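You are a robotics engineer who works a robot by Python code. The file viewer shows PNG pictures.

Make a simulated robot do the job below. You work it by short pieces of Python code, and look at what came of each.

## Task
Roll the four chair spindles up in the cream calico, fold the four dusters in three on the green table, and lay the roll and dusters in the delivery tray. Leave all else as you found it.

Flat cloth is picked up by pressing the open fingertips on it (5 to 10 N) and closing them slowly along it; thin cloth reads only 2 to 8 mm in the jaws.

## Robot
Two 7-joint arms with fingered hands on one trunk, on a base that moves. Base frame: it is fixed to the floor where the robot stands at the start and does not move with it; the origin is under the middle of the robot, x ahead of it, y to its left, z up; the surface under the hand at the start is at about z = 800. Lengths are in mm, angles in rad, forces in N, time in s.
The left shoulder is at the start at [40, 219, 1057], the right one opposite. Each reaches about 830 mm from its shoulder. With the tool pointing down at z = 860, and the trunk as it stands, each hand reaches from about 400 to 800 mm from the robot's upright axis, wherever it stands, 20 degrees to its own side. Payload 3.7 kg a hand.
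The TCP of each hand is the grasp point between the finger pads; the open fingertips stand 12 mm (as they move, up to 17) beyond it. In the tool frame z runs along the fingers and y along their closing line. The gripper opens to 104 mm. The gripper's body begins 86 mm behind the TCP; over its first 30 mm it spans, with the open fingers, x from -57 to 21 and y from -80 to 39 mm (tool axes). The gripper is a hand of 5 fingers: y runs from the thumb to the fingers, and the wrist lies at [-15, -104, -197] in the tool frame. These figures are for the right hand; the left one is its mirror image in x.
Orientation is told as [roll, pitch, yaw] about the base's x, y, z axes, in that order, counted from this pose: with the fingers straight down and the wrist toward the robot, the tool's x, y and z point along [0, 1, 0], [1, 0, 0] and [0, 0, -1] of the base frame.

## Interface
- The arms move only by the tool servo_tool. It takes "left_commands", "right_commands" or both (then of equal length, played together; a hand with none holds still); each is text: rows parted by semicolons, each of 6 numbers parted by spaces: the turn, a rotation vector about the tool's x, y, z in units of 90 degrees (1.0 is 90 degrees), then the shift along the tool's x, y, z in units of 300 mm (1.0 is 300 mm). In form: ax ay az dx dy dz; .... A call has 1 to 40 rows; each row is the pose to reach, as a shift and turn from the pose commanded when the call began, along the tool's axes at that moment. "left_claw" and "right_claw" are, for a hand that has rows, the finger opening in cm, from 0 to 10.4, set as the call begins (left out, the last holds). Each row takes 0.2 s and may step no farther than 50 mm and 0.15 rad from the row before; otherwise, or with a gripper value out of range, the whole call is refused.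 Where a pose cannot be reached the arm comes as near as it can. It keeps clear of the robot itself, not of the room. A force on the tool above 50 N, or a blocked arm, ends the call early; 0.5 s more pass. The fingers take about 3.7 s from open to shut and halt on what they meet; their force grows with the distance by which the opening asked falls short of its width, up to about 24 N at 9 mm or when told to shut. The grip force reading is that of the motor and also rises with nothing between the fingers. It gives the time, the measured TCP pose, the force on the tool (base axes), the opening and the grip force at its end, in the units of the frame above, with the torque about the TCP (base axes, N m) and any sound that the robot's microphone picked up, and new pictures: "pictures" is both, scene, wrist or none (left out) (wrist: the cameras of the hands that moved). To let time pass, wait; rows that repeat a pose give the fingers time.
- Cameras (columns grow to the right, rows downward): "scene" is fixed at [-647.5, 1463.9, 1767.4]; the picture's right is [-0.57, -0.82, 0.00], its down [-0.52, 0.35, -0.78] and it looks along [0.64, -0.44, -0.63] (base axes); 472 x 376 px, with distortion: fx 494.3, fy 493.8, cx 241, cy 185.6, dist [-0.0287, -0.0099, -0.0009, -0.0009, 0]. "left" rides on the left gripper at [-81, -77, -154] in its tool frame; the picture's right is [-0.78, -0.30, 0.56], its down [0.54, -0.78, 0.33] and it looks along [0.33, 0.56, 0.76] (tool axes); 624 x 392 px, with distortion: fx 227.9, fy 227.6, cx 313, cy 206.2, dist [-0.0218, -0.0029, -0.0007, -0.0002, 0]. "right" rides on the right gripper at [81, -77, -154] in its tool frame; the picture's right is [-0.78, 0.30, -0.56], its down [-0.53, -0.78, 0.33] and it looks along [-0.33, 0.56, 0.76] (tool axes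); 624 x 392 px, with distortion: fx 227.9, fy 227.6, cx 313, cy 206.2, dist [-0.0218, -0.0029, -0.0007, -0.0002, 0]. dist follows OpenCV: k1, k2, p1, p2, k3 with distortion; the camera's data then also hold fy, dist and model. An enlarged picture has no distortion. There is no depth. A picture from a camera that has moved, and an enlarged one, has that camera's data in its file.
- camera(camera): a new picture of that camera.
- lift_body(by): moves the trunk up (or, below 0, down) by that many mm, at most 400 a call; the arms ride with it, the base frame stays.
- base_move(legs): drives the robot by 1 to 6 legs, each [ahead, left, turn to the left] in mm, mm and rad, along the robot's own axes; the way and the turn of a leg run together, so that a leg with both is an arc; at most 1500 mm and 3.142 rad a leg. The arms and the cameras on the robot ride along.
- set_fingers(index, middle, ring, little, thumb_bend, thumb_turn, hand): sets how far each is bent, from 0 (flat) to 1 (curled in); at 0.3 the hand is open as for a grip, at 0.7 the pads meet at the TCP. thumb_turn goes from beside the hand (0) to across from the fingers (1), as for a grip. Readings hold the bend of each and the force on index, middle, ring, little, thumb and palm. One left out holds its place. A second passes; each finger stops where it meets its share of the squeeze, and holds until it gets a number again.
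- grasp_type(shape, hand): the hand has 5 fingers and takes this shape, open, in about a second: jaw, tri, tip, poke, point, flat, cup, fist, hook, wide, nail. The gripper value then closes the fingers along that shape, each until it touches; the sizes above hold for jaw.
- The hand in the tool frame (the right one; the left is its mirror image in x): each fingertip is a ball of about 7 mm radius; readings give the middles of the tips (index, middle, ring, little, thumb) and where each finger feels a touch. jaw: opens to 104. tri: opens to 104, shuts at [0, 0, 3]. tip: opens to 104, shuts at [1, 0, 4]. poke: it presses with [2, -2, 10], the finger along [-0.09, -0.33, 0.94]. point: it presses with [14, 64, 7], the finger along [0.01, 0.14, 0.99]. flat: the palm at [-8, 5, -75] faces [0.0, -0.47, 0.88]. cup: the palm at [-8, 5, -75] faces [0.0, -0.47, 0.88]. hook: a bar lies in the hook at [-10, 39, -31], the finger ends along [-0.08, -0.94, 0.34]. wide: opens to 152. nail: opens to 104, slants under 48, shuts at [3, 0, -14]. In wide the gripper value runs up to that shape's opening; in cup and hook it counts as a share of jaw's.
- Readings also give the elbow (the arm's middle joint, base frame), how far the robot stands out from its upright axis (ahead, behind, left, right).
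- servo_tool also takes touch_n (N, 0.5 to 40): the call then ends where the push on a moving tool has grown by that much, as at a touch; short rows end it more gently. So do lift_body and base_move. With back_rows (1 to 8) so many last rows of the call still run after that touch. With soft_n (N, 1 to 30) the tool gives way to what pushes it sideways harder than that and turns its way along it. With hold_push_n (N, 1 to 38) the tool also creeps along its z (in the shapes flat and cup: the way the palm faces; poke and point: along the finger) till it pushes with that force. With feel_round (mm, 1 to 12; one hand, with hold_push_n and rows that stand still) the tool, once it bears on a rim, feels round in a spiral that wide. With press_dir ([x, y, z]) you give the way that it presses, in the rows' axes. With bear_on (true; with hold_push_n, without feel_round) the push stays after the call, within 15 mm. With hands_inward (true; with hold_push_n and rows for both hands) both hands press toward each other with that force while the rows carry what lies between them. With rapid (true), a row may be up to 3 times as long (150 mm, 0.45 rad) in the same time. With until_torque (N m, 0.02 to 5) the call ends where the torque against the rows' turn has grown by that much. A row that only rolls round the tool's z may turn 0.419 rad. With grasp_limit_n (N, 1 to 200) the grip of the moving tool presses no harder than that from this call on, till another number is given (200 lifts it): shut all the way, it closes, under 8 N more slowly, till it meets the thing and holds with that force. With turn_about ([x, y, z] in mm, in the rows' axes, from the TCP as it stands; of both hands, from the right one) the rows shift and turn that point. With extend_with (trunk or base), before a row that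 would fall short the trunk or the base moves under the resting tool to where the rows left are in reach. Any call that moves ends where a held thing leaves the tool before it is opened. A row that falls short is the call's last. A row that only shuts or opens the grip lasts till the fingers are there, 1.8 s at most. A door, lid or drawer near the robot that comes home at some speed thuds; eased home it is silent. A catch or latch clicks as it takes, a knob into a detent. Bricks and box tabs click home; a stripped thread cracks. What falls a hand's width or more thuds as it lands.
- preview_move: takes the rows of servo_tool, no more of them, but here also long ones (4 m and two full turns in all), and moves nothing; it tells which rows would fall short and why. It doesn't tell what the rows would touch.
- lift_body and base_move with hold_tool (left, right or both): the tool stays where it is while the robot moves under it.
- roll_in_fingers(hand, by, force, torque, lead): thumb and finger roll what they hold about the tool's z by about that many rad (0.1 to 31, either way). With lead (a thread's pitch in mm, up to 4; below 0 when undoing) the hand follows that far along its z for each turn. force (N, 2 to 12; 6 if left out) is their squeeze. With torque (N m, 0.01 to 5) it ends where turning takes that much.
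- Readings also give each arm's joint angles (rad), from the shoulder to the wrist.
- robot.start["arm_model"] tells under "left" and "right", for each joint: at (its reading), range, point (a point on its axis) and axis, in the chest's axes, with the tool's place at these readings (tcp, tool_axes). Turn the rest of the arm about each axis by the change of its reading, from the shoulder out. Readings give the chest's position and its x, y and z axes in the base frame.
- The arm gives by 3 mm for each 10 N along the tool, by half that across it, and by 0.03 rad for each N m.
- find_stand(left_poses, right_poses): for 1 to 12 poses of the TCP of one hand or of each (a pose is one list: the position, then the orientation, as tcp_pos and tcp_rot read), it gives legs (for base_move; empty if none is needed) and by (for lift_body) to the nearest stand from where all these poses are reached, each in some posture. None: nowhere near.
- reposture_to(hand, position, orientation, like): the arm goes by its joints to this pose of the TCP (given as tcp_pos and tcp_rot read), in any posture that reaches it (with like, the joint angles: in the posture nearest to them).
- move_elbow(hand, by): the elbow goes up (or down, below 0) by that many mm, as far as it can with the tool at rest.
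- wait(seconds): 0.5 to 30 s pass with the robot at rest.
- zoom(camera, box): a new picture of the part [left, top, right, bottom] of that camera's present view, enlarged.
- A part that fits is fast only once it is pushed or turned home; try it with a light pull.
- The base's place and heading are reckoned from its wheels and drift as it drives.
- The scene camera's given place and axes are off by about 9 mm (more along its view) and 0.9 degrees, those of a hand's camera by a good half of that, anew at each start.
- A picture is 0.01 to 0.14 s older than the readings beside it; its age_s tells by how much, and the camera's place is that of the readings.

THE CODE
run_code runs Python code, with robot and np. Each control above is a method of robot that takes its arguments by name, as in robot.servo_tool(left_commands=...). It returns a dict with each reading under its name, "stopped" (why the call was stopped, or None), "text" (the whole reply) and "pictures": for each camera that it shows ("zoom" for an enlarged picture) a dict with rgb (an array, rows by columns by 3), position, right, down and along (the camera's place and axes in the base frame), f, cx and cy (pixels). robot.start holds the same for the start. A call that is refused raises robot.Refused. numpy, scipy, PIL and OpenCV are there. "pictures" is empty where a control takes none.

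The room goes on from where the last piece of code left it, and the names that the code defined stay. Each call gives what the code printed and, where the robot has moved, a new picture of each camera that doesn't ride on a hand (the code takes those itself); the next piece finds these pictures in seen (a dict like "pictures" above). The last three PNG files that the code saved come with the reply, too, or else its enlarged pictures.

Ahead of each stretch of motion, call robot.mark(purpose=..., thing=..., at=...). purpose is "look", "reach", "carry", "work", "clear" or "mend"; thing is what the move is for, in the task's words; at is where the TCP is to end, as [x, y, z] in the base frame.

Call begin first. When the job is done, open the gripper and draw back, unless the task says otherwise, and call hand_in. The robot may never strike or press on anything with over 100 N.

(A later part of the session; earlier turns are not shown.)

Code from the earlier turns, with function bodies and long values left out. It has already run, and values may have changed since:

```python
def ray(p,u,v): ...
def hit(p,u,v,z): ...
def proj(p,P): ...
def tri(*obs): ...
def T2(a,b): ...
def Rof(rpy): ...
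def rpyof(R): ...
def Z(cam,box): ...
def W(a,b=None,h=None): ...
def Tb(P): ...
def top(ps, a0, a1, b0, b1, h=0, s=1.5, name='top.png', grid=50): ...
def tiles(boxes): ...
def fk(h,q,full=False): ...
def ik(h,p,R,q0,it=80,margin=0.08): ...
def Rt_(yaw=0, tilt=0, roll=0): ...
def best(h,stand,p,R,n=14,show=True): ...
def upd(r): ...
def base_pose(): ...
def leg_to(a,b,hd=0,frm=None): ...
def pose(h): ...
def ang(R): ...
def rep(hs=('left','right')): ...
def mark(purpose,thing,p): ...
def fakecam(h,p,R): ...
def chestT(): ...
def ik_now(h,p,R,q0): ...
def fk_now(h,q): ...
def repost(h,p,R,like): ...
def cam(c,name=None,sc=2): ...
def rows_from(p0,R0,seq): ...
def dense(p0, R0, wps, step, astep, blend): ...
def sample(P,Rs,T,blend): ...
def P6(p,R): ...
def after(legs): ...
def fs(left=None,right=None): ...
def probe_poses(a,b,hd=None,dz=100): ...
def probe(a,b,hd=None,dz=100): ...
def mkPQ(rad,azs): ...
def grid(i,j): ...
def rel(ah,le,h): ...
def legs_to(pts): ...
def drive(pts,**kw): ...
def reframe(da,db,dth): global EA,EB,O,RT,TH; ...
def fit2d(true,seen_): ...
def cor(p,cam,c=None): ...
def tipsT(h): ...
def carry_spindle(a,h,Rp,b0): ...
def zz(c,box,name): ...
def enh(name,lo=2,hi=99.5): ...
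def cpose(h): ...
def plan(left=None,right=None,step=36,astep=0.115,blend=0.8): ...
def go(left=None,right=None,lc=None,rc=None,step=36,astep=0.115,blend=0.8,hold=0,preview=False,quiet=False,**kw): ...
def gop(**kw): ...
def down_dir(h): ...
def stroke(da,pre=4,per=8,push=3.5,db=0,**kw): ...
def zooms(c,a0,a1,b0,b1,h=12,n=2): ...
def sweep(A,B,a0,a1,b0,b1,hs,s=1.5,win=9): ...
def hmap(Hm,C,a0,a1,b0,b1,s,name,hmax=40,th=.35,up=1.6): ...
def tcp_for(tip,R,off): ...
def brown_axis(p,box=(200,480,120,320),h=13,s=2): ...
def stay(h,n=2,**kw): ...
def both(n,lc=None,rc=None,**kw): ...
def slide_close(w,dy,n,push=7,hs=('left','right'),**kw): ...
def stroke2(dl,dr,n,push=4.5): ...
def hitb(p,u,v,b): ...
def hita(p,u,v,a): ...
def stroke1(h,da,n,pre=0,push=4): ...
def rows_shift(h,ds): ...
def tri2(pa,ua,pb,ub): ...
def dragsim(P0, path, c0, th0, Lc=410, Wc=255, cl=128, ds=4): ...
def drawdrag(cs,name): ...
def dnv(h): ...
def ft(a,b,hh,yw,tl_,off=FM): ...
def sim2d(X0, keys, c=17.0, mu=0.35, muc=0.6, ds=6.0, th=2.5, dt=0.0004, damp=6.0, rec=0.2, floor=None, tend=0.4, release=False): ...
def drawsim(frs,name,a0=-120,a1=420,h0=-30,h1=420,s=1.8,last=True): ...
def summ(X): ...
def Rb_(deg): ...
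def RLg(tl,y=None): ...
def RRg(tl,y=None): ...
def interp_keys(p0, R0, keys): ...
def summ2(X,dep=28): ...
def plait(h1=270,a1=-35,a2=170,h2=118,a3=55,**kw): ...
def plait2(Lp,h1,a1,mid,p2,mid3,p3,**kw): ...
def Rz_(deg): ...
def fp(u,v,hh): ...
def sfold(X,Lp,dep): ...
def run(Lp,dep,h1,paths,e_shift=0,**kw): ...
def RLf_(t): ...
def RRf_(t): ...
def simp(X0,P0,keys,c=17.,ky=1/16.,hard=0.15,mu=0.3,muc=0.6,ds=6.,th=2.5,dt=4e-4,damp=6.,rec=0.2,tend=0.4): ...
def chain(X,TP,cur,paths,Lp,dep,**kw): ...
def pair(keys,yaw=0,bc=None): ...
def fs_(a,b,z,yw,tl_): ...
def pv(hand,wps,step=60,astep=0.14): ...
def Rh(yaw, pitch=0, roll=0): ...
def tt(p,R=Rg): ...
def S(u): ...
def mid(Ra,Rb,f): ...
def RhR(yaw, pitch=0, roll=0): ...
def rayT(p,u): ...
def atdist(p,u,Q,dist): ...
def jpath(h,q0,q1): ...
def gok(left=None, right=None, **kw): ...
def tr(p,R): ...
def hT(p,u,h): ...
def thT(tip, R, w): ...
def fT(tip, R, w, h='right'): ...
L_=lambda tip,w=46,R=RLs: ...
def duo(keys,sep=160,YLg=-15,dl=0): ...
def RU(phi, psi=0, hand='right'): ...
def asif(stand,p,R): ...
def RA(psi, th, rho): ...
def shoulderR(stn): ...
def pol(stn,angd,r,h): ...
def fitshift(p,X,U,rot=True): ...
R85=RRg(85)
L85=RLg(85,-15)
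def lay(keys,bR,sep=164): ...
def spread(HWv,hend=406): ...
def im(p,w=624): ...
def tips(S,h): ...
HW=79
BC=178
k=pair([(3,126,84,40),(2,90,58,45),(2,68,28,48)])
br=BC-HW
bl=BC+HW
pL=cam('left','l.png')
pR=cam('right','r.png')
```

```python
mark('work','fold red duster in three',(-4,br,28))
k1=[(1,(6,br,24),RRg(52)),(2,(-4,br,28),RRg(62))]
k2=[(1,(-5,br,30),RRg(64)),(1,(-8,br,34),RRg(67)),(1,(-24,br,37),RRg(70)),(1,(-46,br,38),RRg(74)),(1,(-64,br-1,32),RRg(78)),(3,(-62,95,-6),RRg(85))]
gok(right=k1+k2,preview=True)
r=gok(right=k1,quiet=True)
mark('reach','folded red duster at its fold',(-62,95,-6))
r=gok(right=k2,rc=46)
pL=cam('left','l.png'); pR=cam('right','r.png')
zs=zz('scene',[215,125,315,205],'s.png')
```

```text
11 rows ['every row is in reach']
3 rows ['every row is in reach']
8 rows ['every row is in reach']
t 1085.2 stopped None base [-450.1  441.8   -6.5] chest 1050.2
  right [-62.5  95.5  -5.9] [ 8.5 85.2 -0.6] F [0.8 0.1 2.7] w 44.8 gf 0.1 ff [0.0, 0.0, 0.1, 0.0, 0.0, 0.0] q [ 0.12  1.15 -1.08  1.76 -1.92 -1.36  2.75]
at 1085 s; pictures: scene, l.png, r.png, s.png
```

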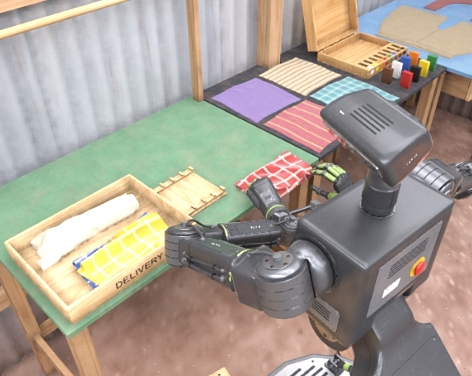

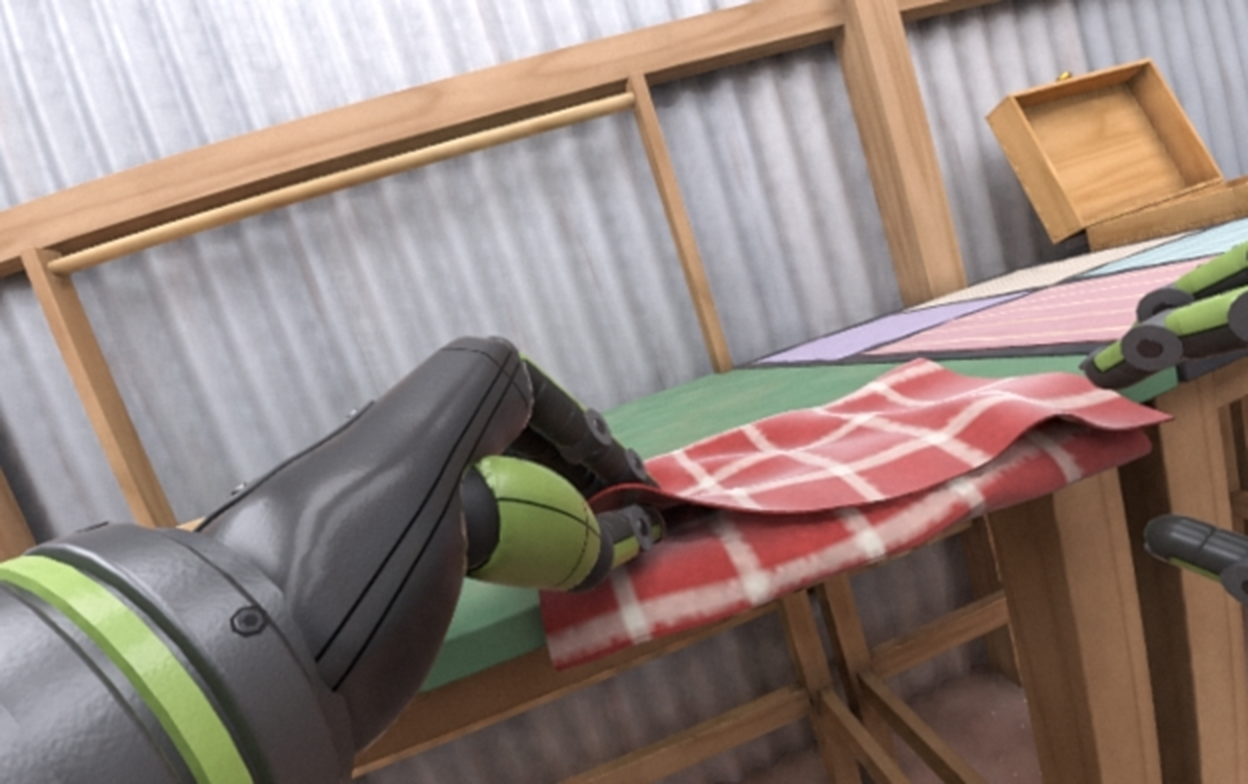

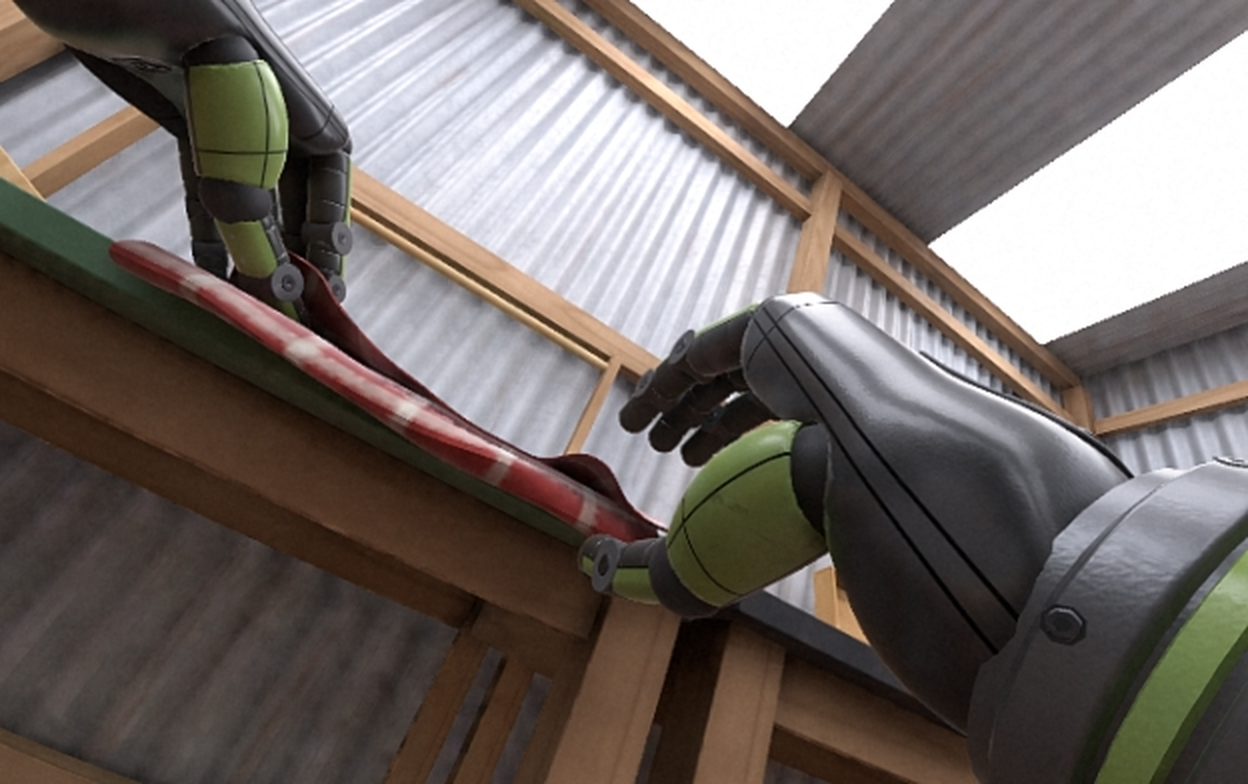

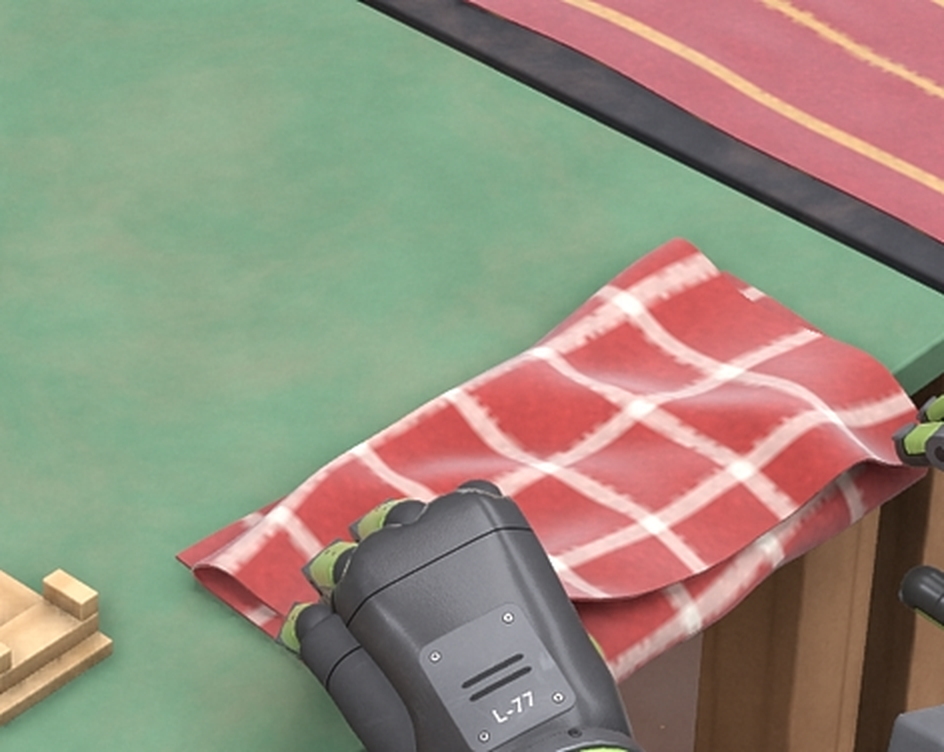

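```python
print(bl)
rep(robot.wait(seconds=0.5)) if False else None
zz('scene',[215,125,315,205],'e.png')
cam('right','r.png'); cam('left','l.png')
```

```text
257
at 1085 s; pictures: e.png, r.png, l.png
```

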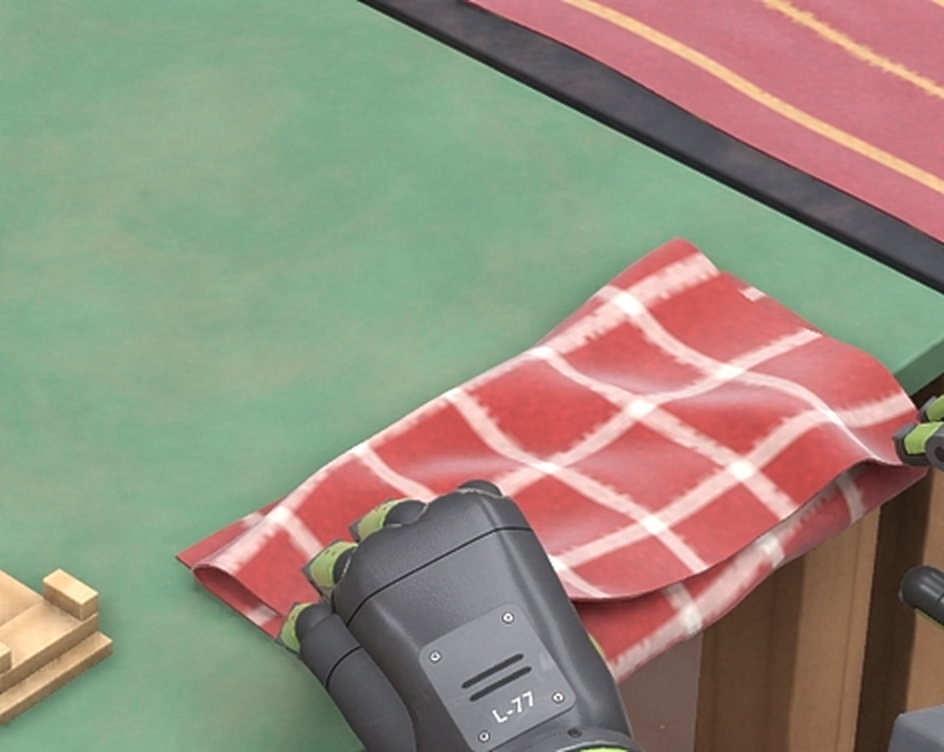

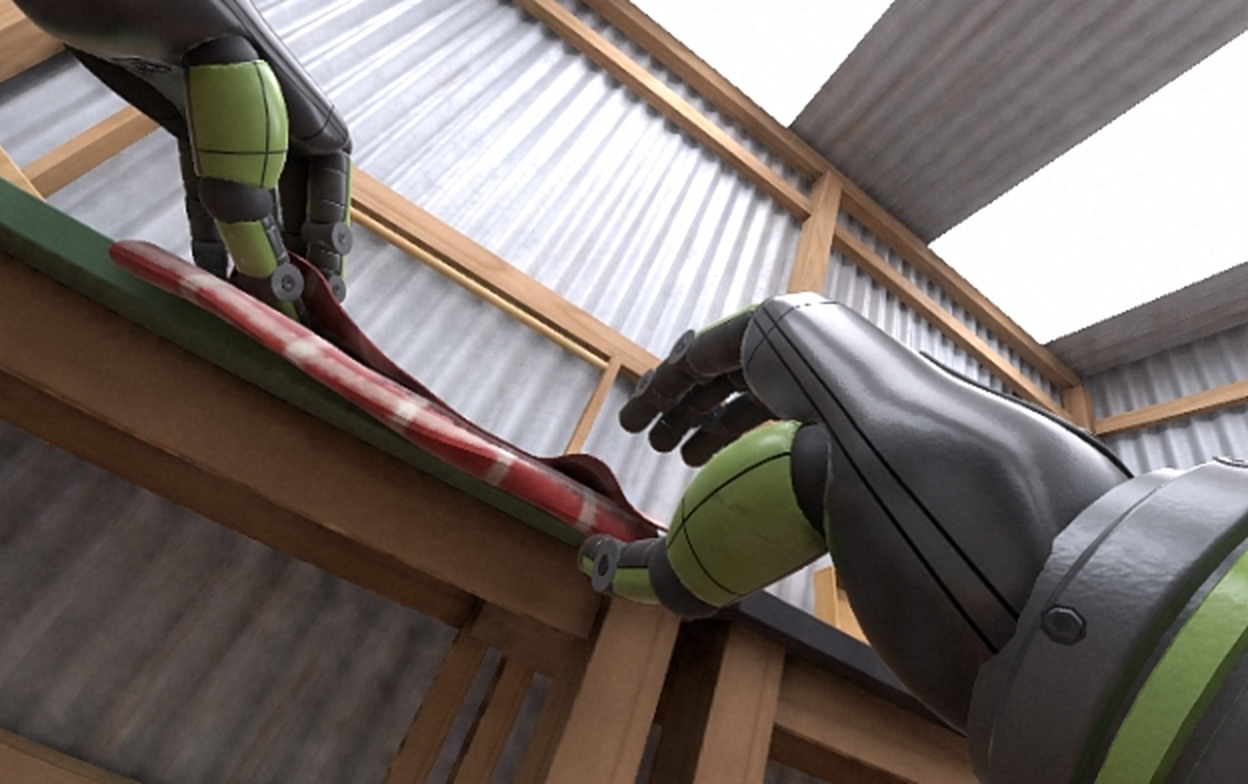

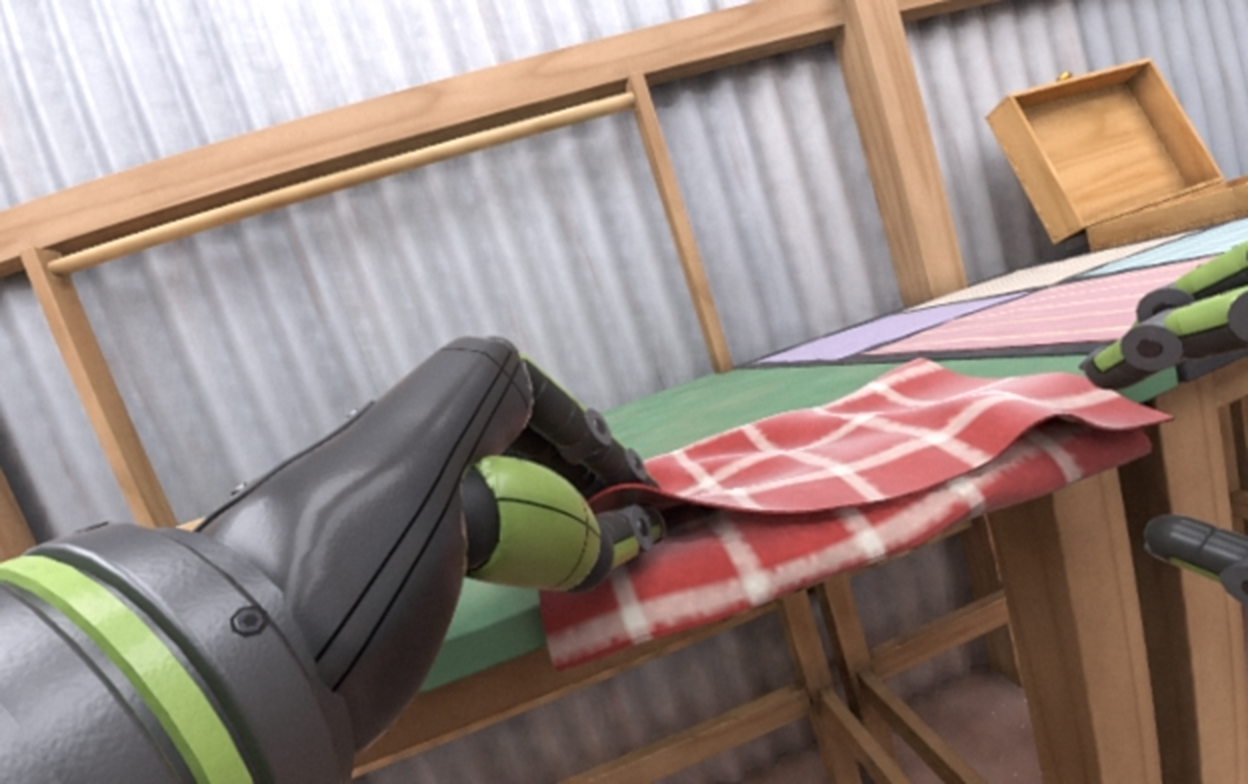

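```python
mark('reach','red duster',(-20,95,5))
r=gok(right=[(3,(-19,95,-5),R85)])
print(tipsT('right') if callable(tipsT) else None)
zz('scene',[215,125,315,205],'e.png')
cam('right','r.png'); cam('left','l.png')
```

```text
3 rows ['every row is in reach']
t 1086.2 stopped None base [-450.1  441.8   -6.5] chest 1050.2
  right [-18.3  95.3  -5.1] [ 8.9 85.1 -0.9] F [0.7 0.3 2.5] w 44.8 gf 0.0 ff [0.1, 0.1, 0.0, 0.0, 0.1, 0.0] q [ 0.22  1.08 -1.06  1.68 -1.92 -1.25  2.79]
[[-11.77341998 102.70784073  24.75957419]
 [-10.33715383  85.33816945  23.86421995]
 [-12.35033572  69.10431238  24.75246721]
 [-20.88674591  50.95364904  29.13117953]
 [-18.49194355  94.71701032 -36.29055333]]
at 1086 s; pictures: scene, e.png, r.png, l.png
```

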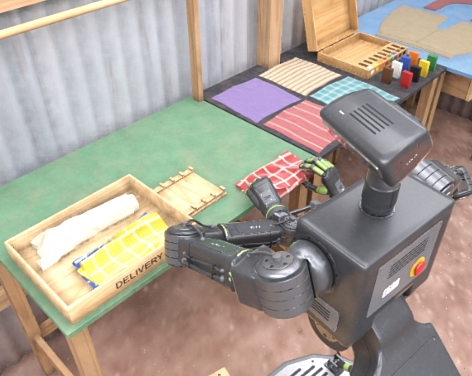

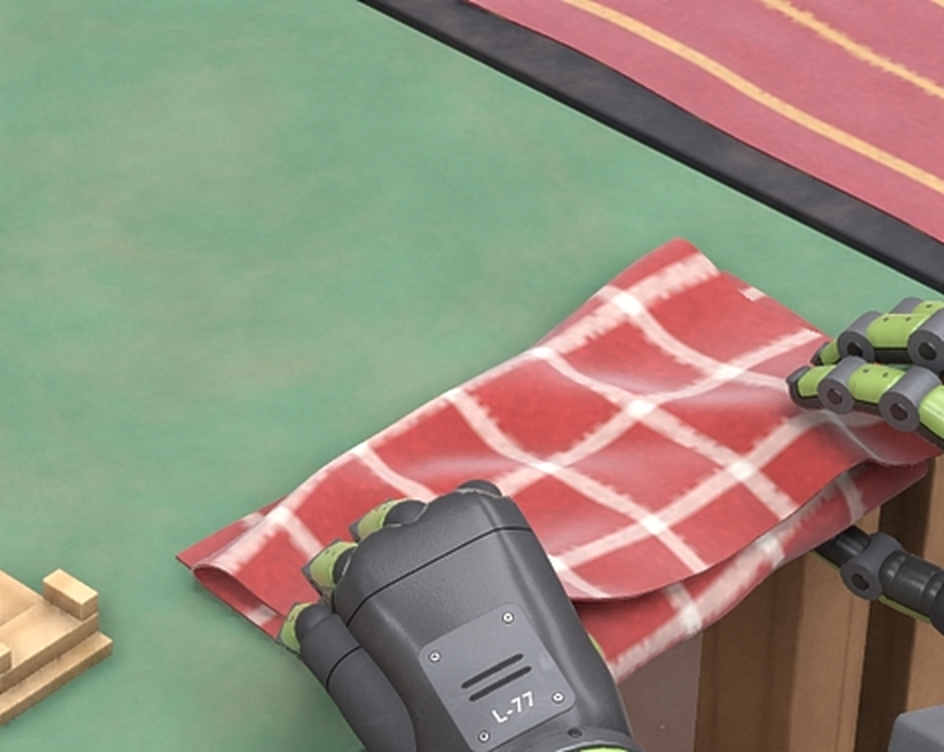

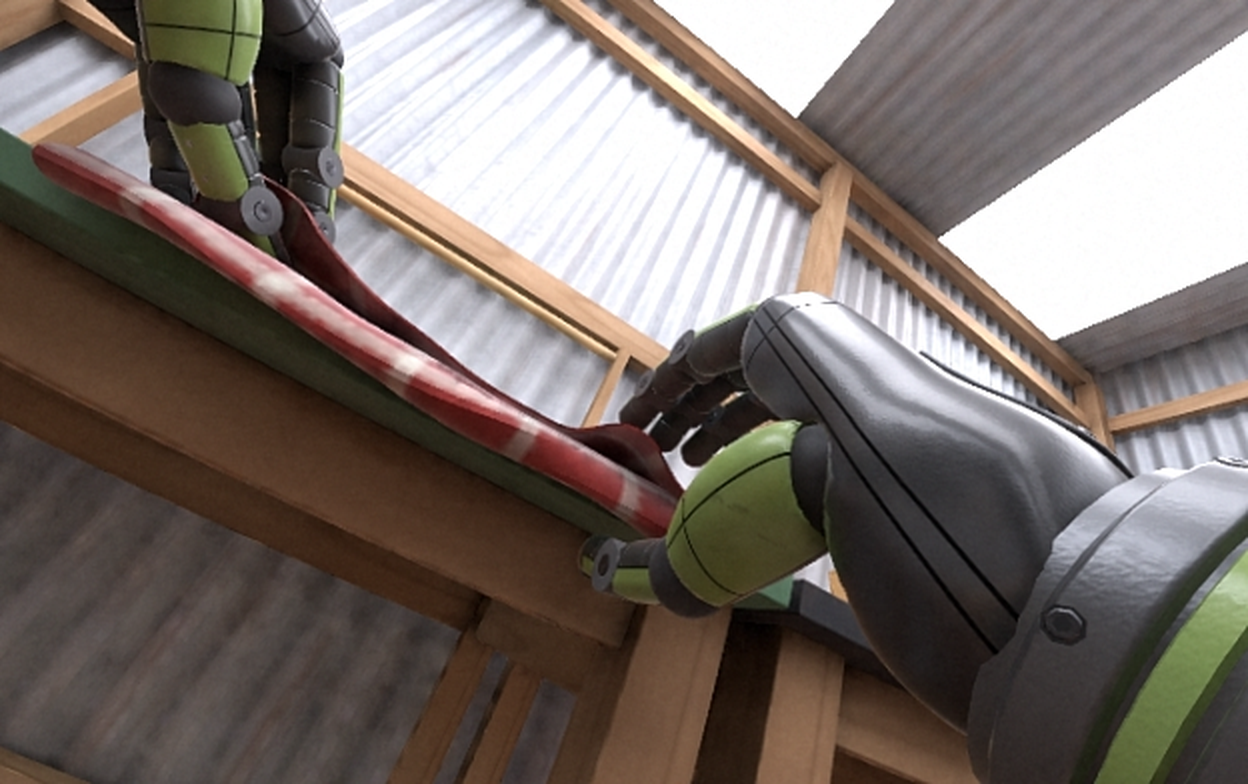

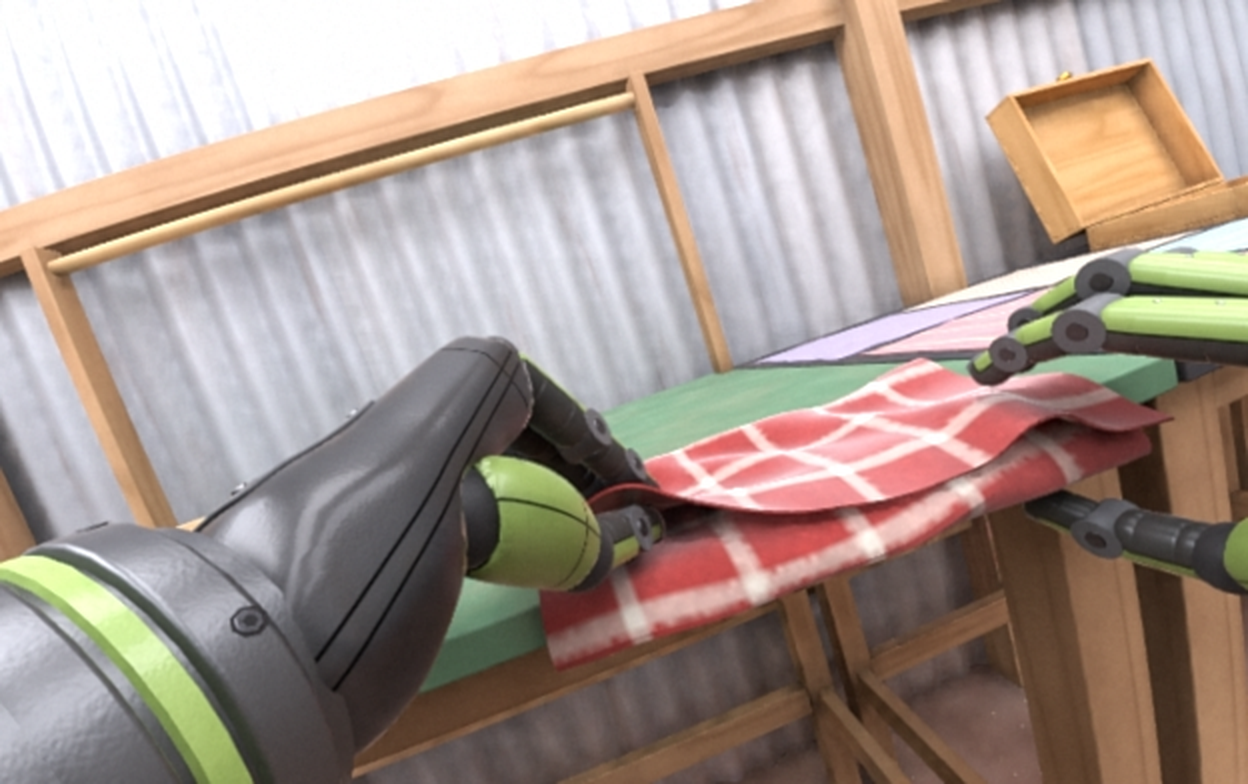

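```python
r=gok(right=[(3,(-19,95,0),R85),(4,(-20,95,5),R85),(3,(-20,95,5),R85)],rc=0,grasp_limit_n=14)
print(np.round(tipsT('right'),1))
zz('scene',[215,125,315,205],'e.png')
cam('right','r.png'); cam('left','l.png')
```

```text
10 rows ['every row is in reach']
t 1088.8 stopped None base [-450.1  441.8   -6.5] chest 1050.2
  right [-20.2  95.3   6.1] [10.1 85.2 -2.1] F [0.4 0.3 5.5] w 0.0 gf 14.5 ff [0.0, 0.0, 0.0, 0.1, 0.1, 0.0] q [ 0.21  1.1  -1.05  1.72 -1.9  -1.25  2.77]
[[-16.  101.3   9. ]
 [-13.4  84.1  10. ]
 [-14.5  67.7   8.6]
 [-26.5  50.7   8.3]
 [-16.5  95.6  -3.1]]
at 1089 s; pictures: scene, e.png, r.png, l.png
```

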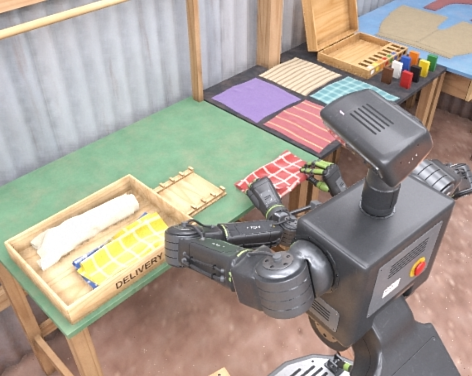

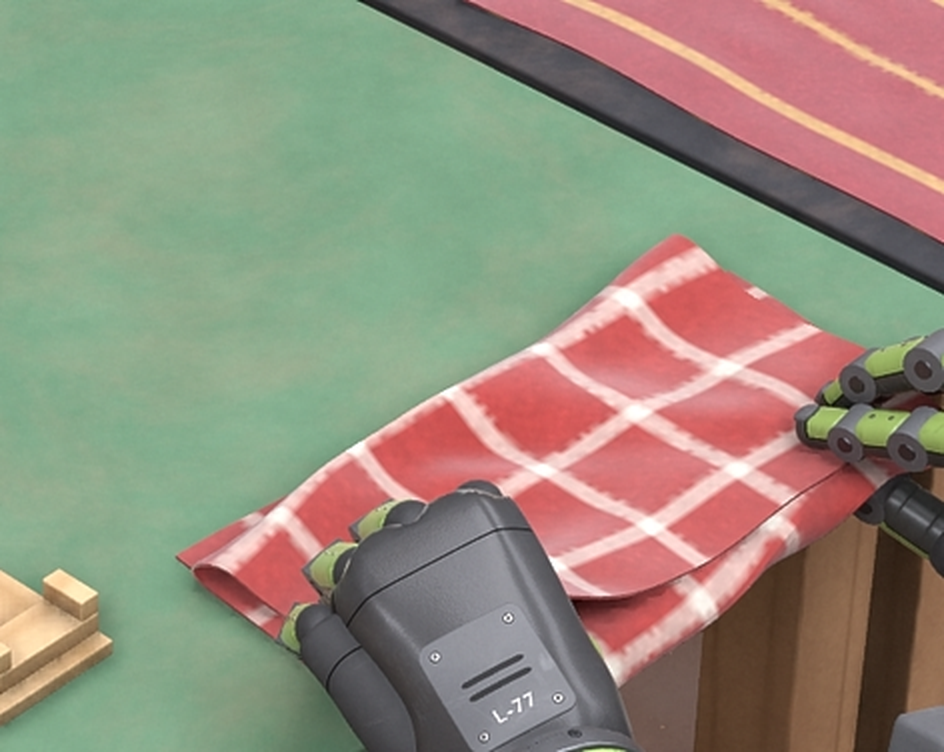

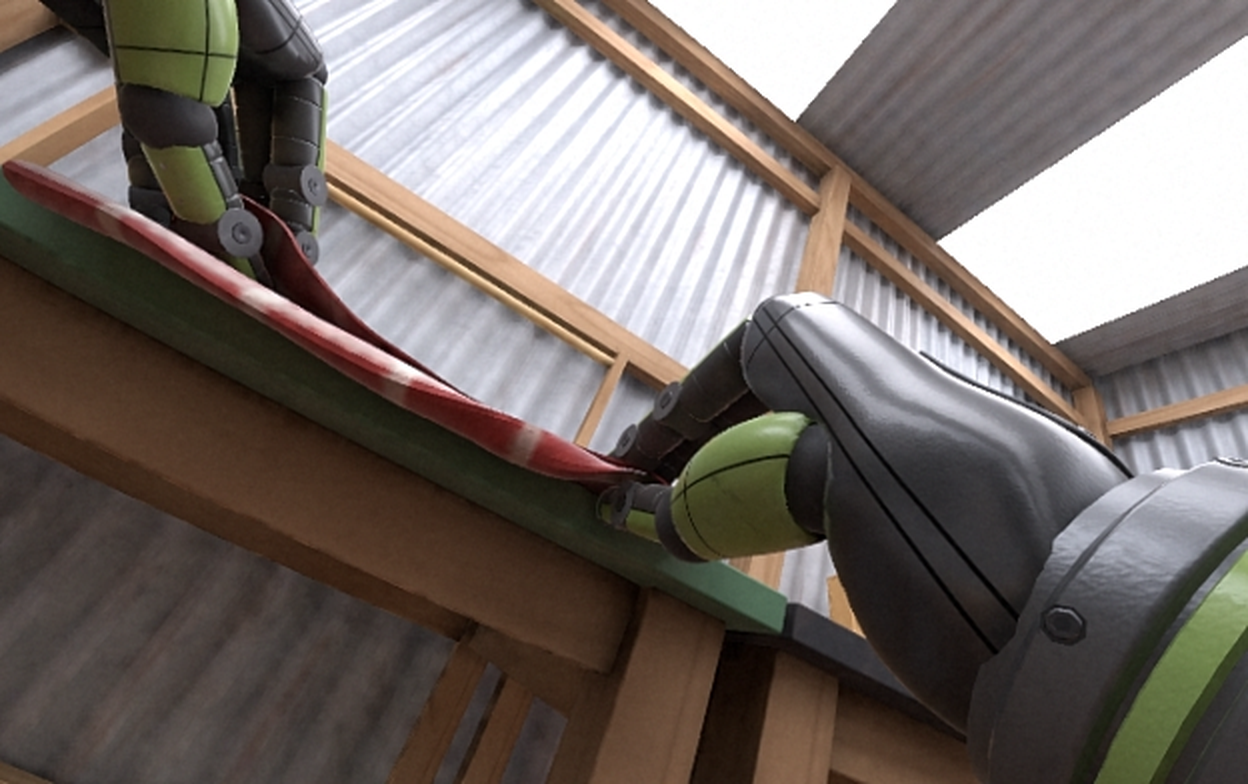

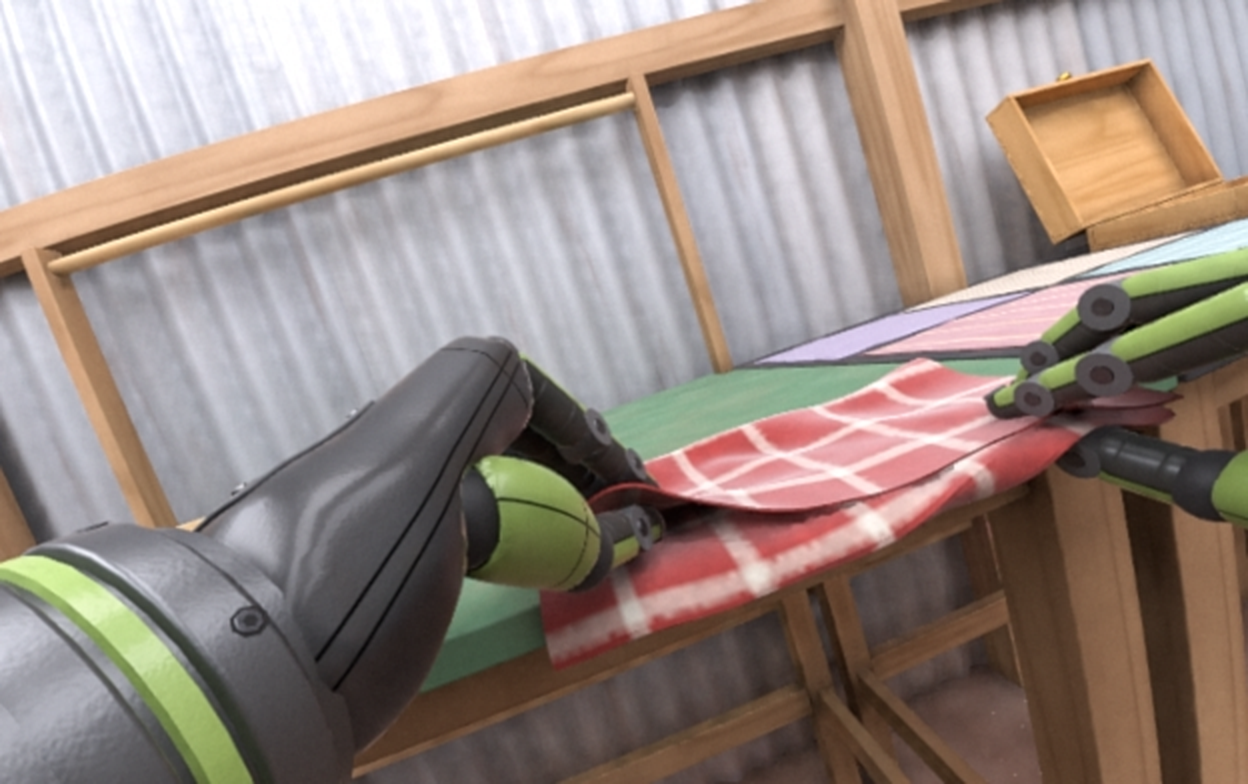

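```python
mark('work','red duster',(-10,bl+2,28))
r=gok(left=[(1,(8,bl,24),RLg(52,-29)),(2,(-10,bl+2,28),RLg(62,-27))])
zz('scene',[215,125,315,205],'e.png')
cam('right','r.png'); cam('left','l.png')
```

```text
3 rows ['every row is in reach']
t 1090.5 stopped None base [-450.1  441.8   -6.5] chest 1050.1
  left [-10.2 259.5  28.3] [ -5.5  62.4 -22.3] F [-0.2 -0.8  2.1] w 0.0 gf 12.0 ff [0.0, 0.1, 0.0, 0.0, 0.0, 0.0] q [ 1.12  0.08 -1.97  1.8  -0.74 -1.65  2.01]
at 1092 s; pictures: scene, e.png, r.png, l.png
```

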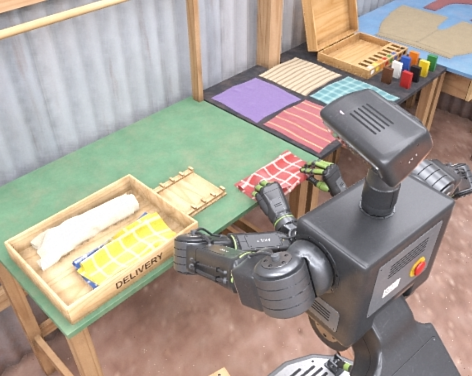

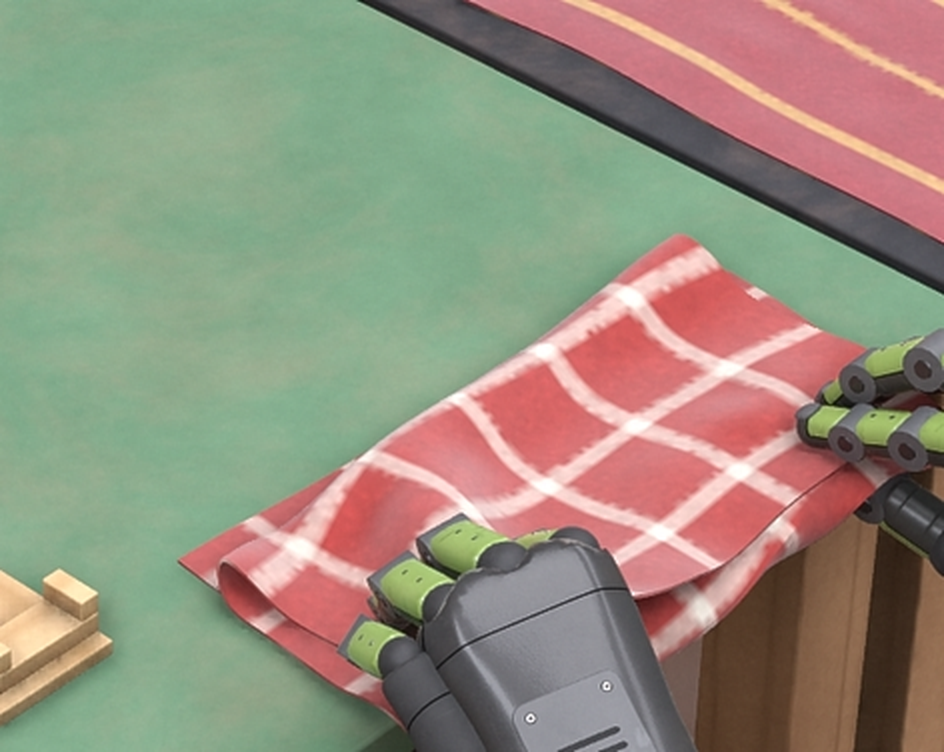

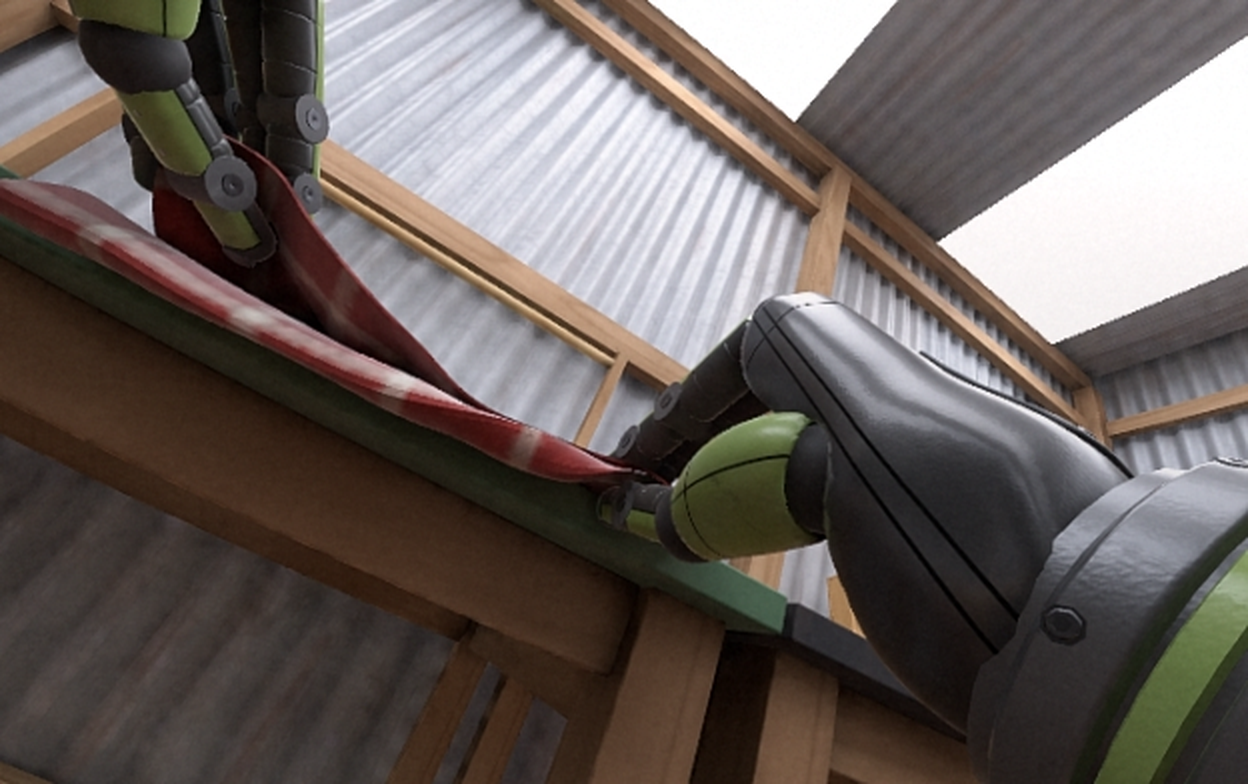

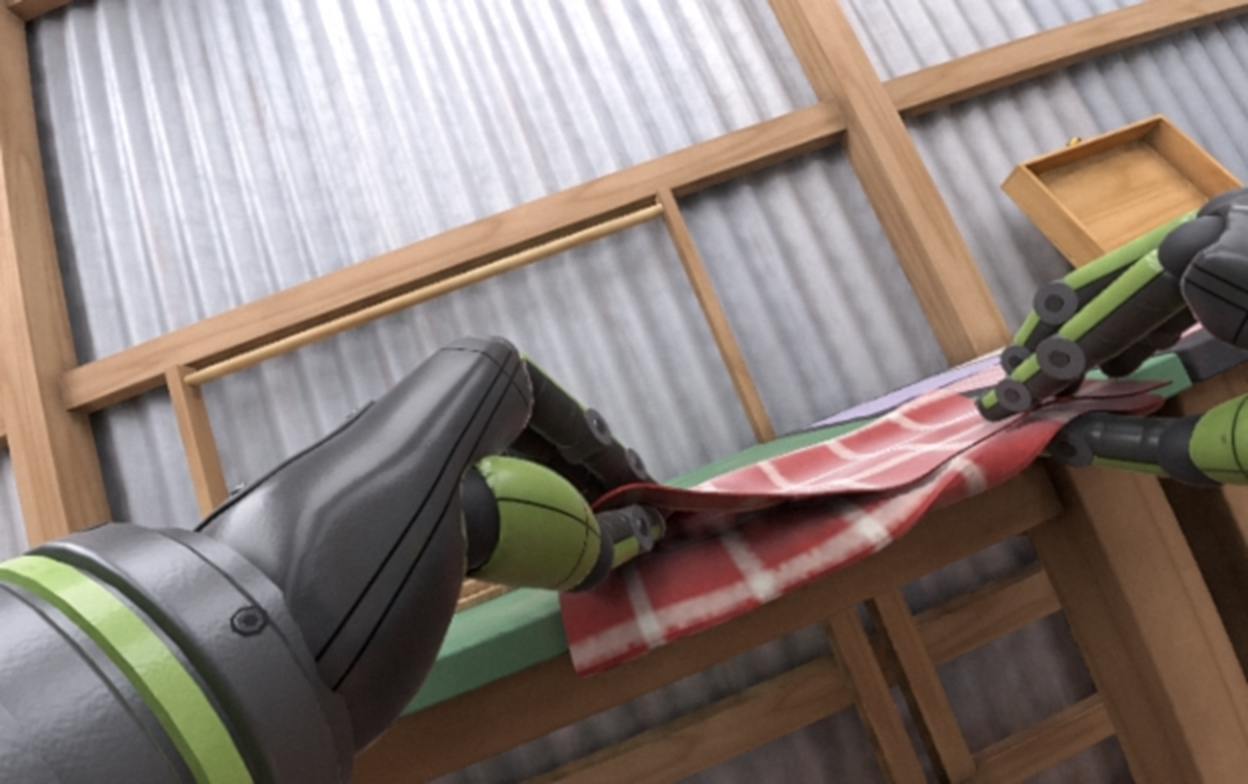

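```python
mark('reach','red duster',(-62,261,-5))
b=bl+2
r=gok(left=[(1,(-11,b,30),RLg(64,-26)),(1,(-14,b,34),RLg(67,-25)),(1,(-29,b,37),RLg(70,-23)),(1,(-50,b,38),RLg(74,-21)),(1,(-66,b+1,32),RLg(78,-19)),(3,(-62,261,-5),L85)],lc=46)
print(np.round(tipsT('left'),1))
zs=zz('scene',[215,125,315,205],'e.png')
pr=cam('right','r.png'); pl=cam('left','l.png')
```

```text
8 rows ['every row is in reach']
t 1094.7 stopped None base [-450.1  441.8   -6.5] chest 1050.5
  left [-61.7 260.7  -4.8] [-16.9  85.1   1.6] F [ 1.  -0.7  3.7] w 44.5 gf 0.0 ff [0.0, 0.1, 0.0, 0.1, 0.1, 0.0] q [ 0.7  -0.04 -1.9   1.42 -1.4  -1.75  1.81]
[[-56.9 253.2  24.6]
 [-52.1 269.2  25.7]
 [-51.9 287.4  26.6]
 [-59.2 303.8  28.2]
 [-61.3 261.2 -35.3]]
at 1095 s; pictures: scene, e.png, r.png, l.png
```

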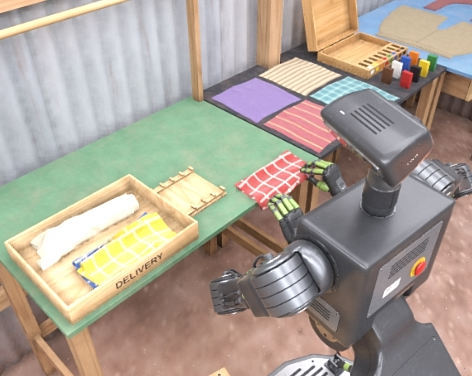

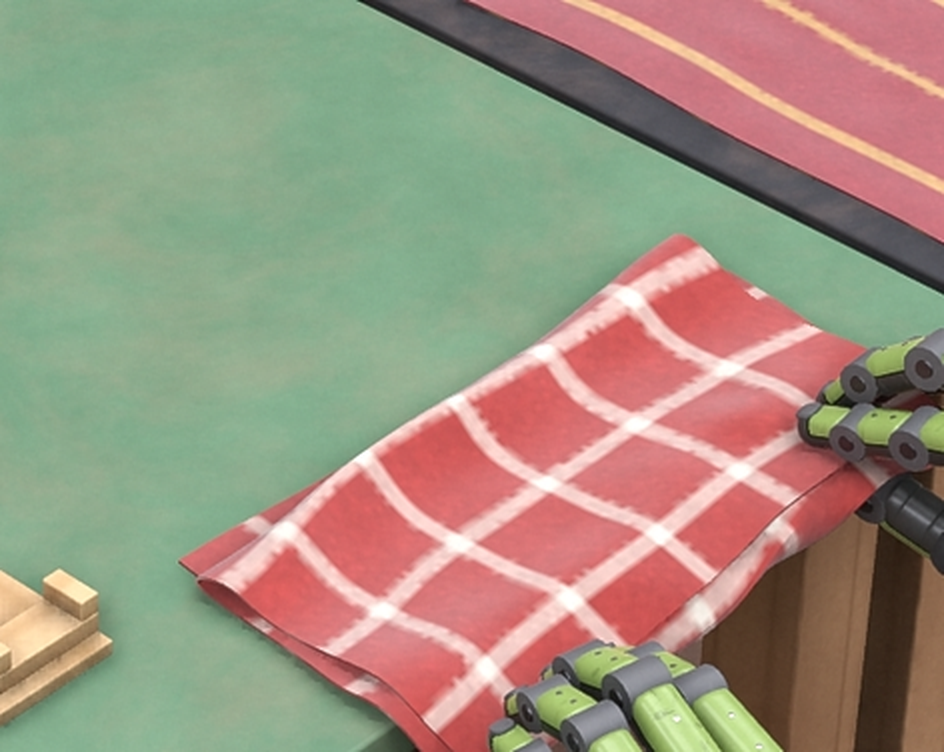

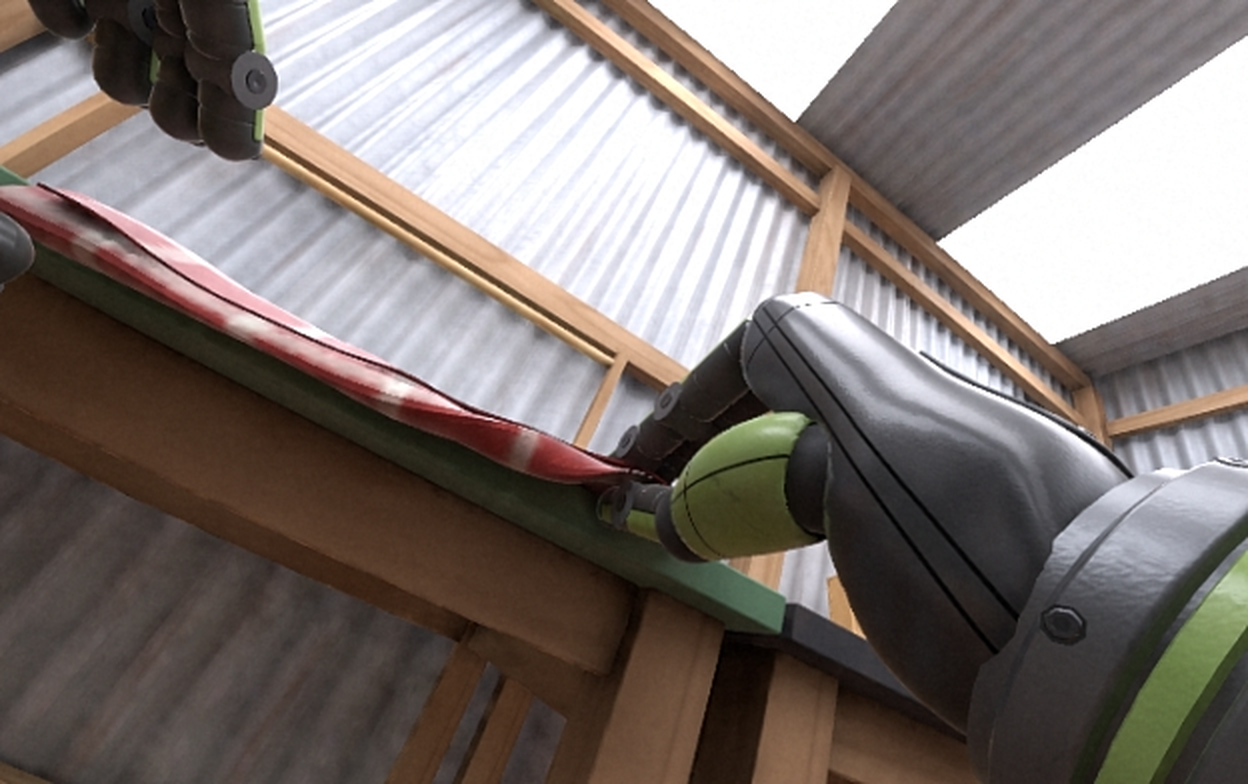

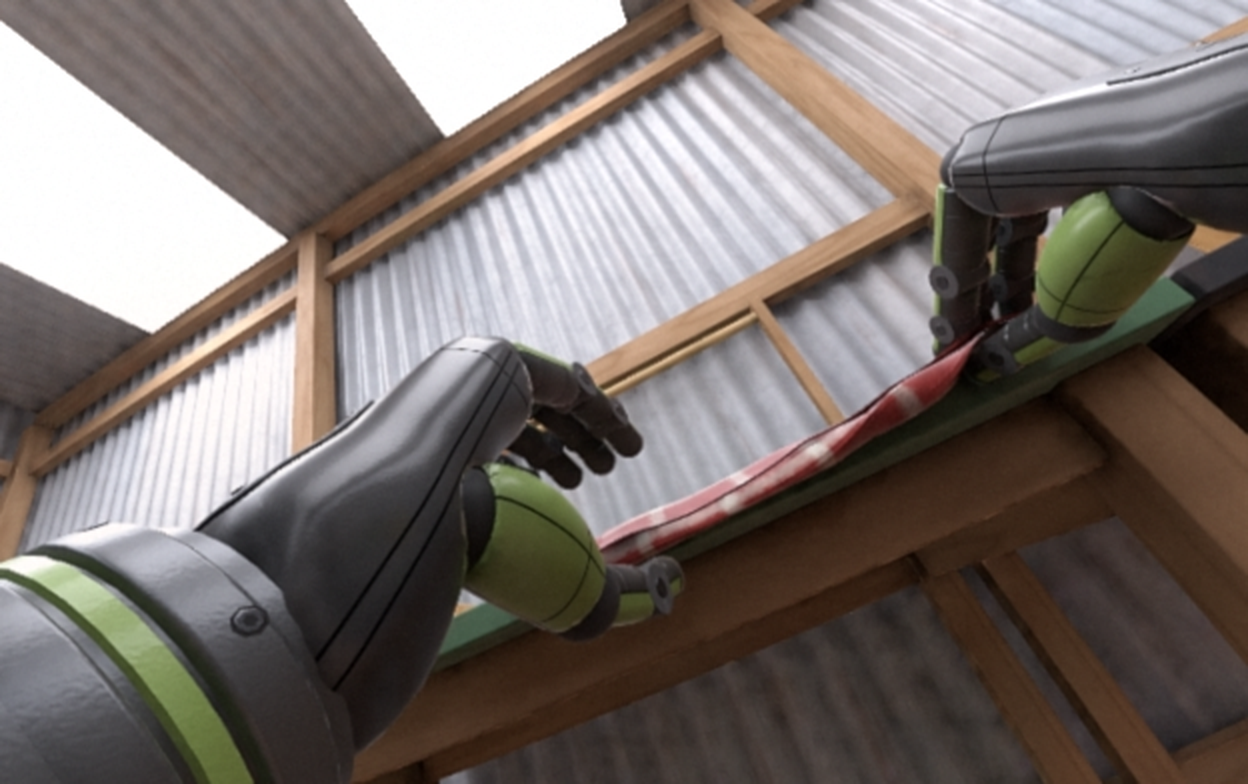

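```python
z=zz('scene',[245,175,305,223],'e.png')
z2=zz('right',[0,70,150,164],'r.png')
z3=zz('left',[270,220,400,302],'l.png')
```

```text
at 1095 s; pictures: e.png, r.png, l.png
```

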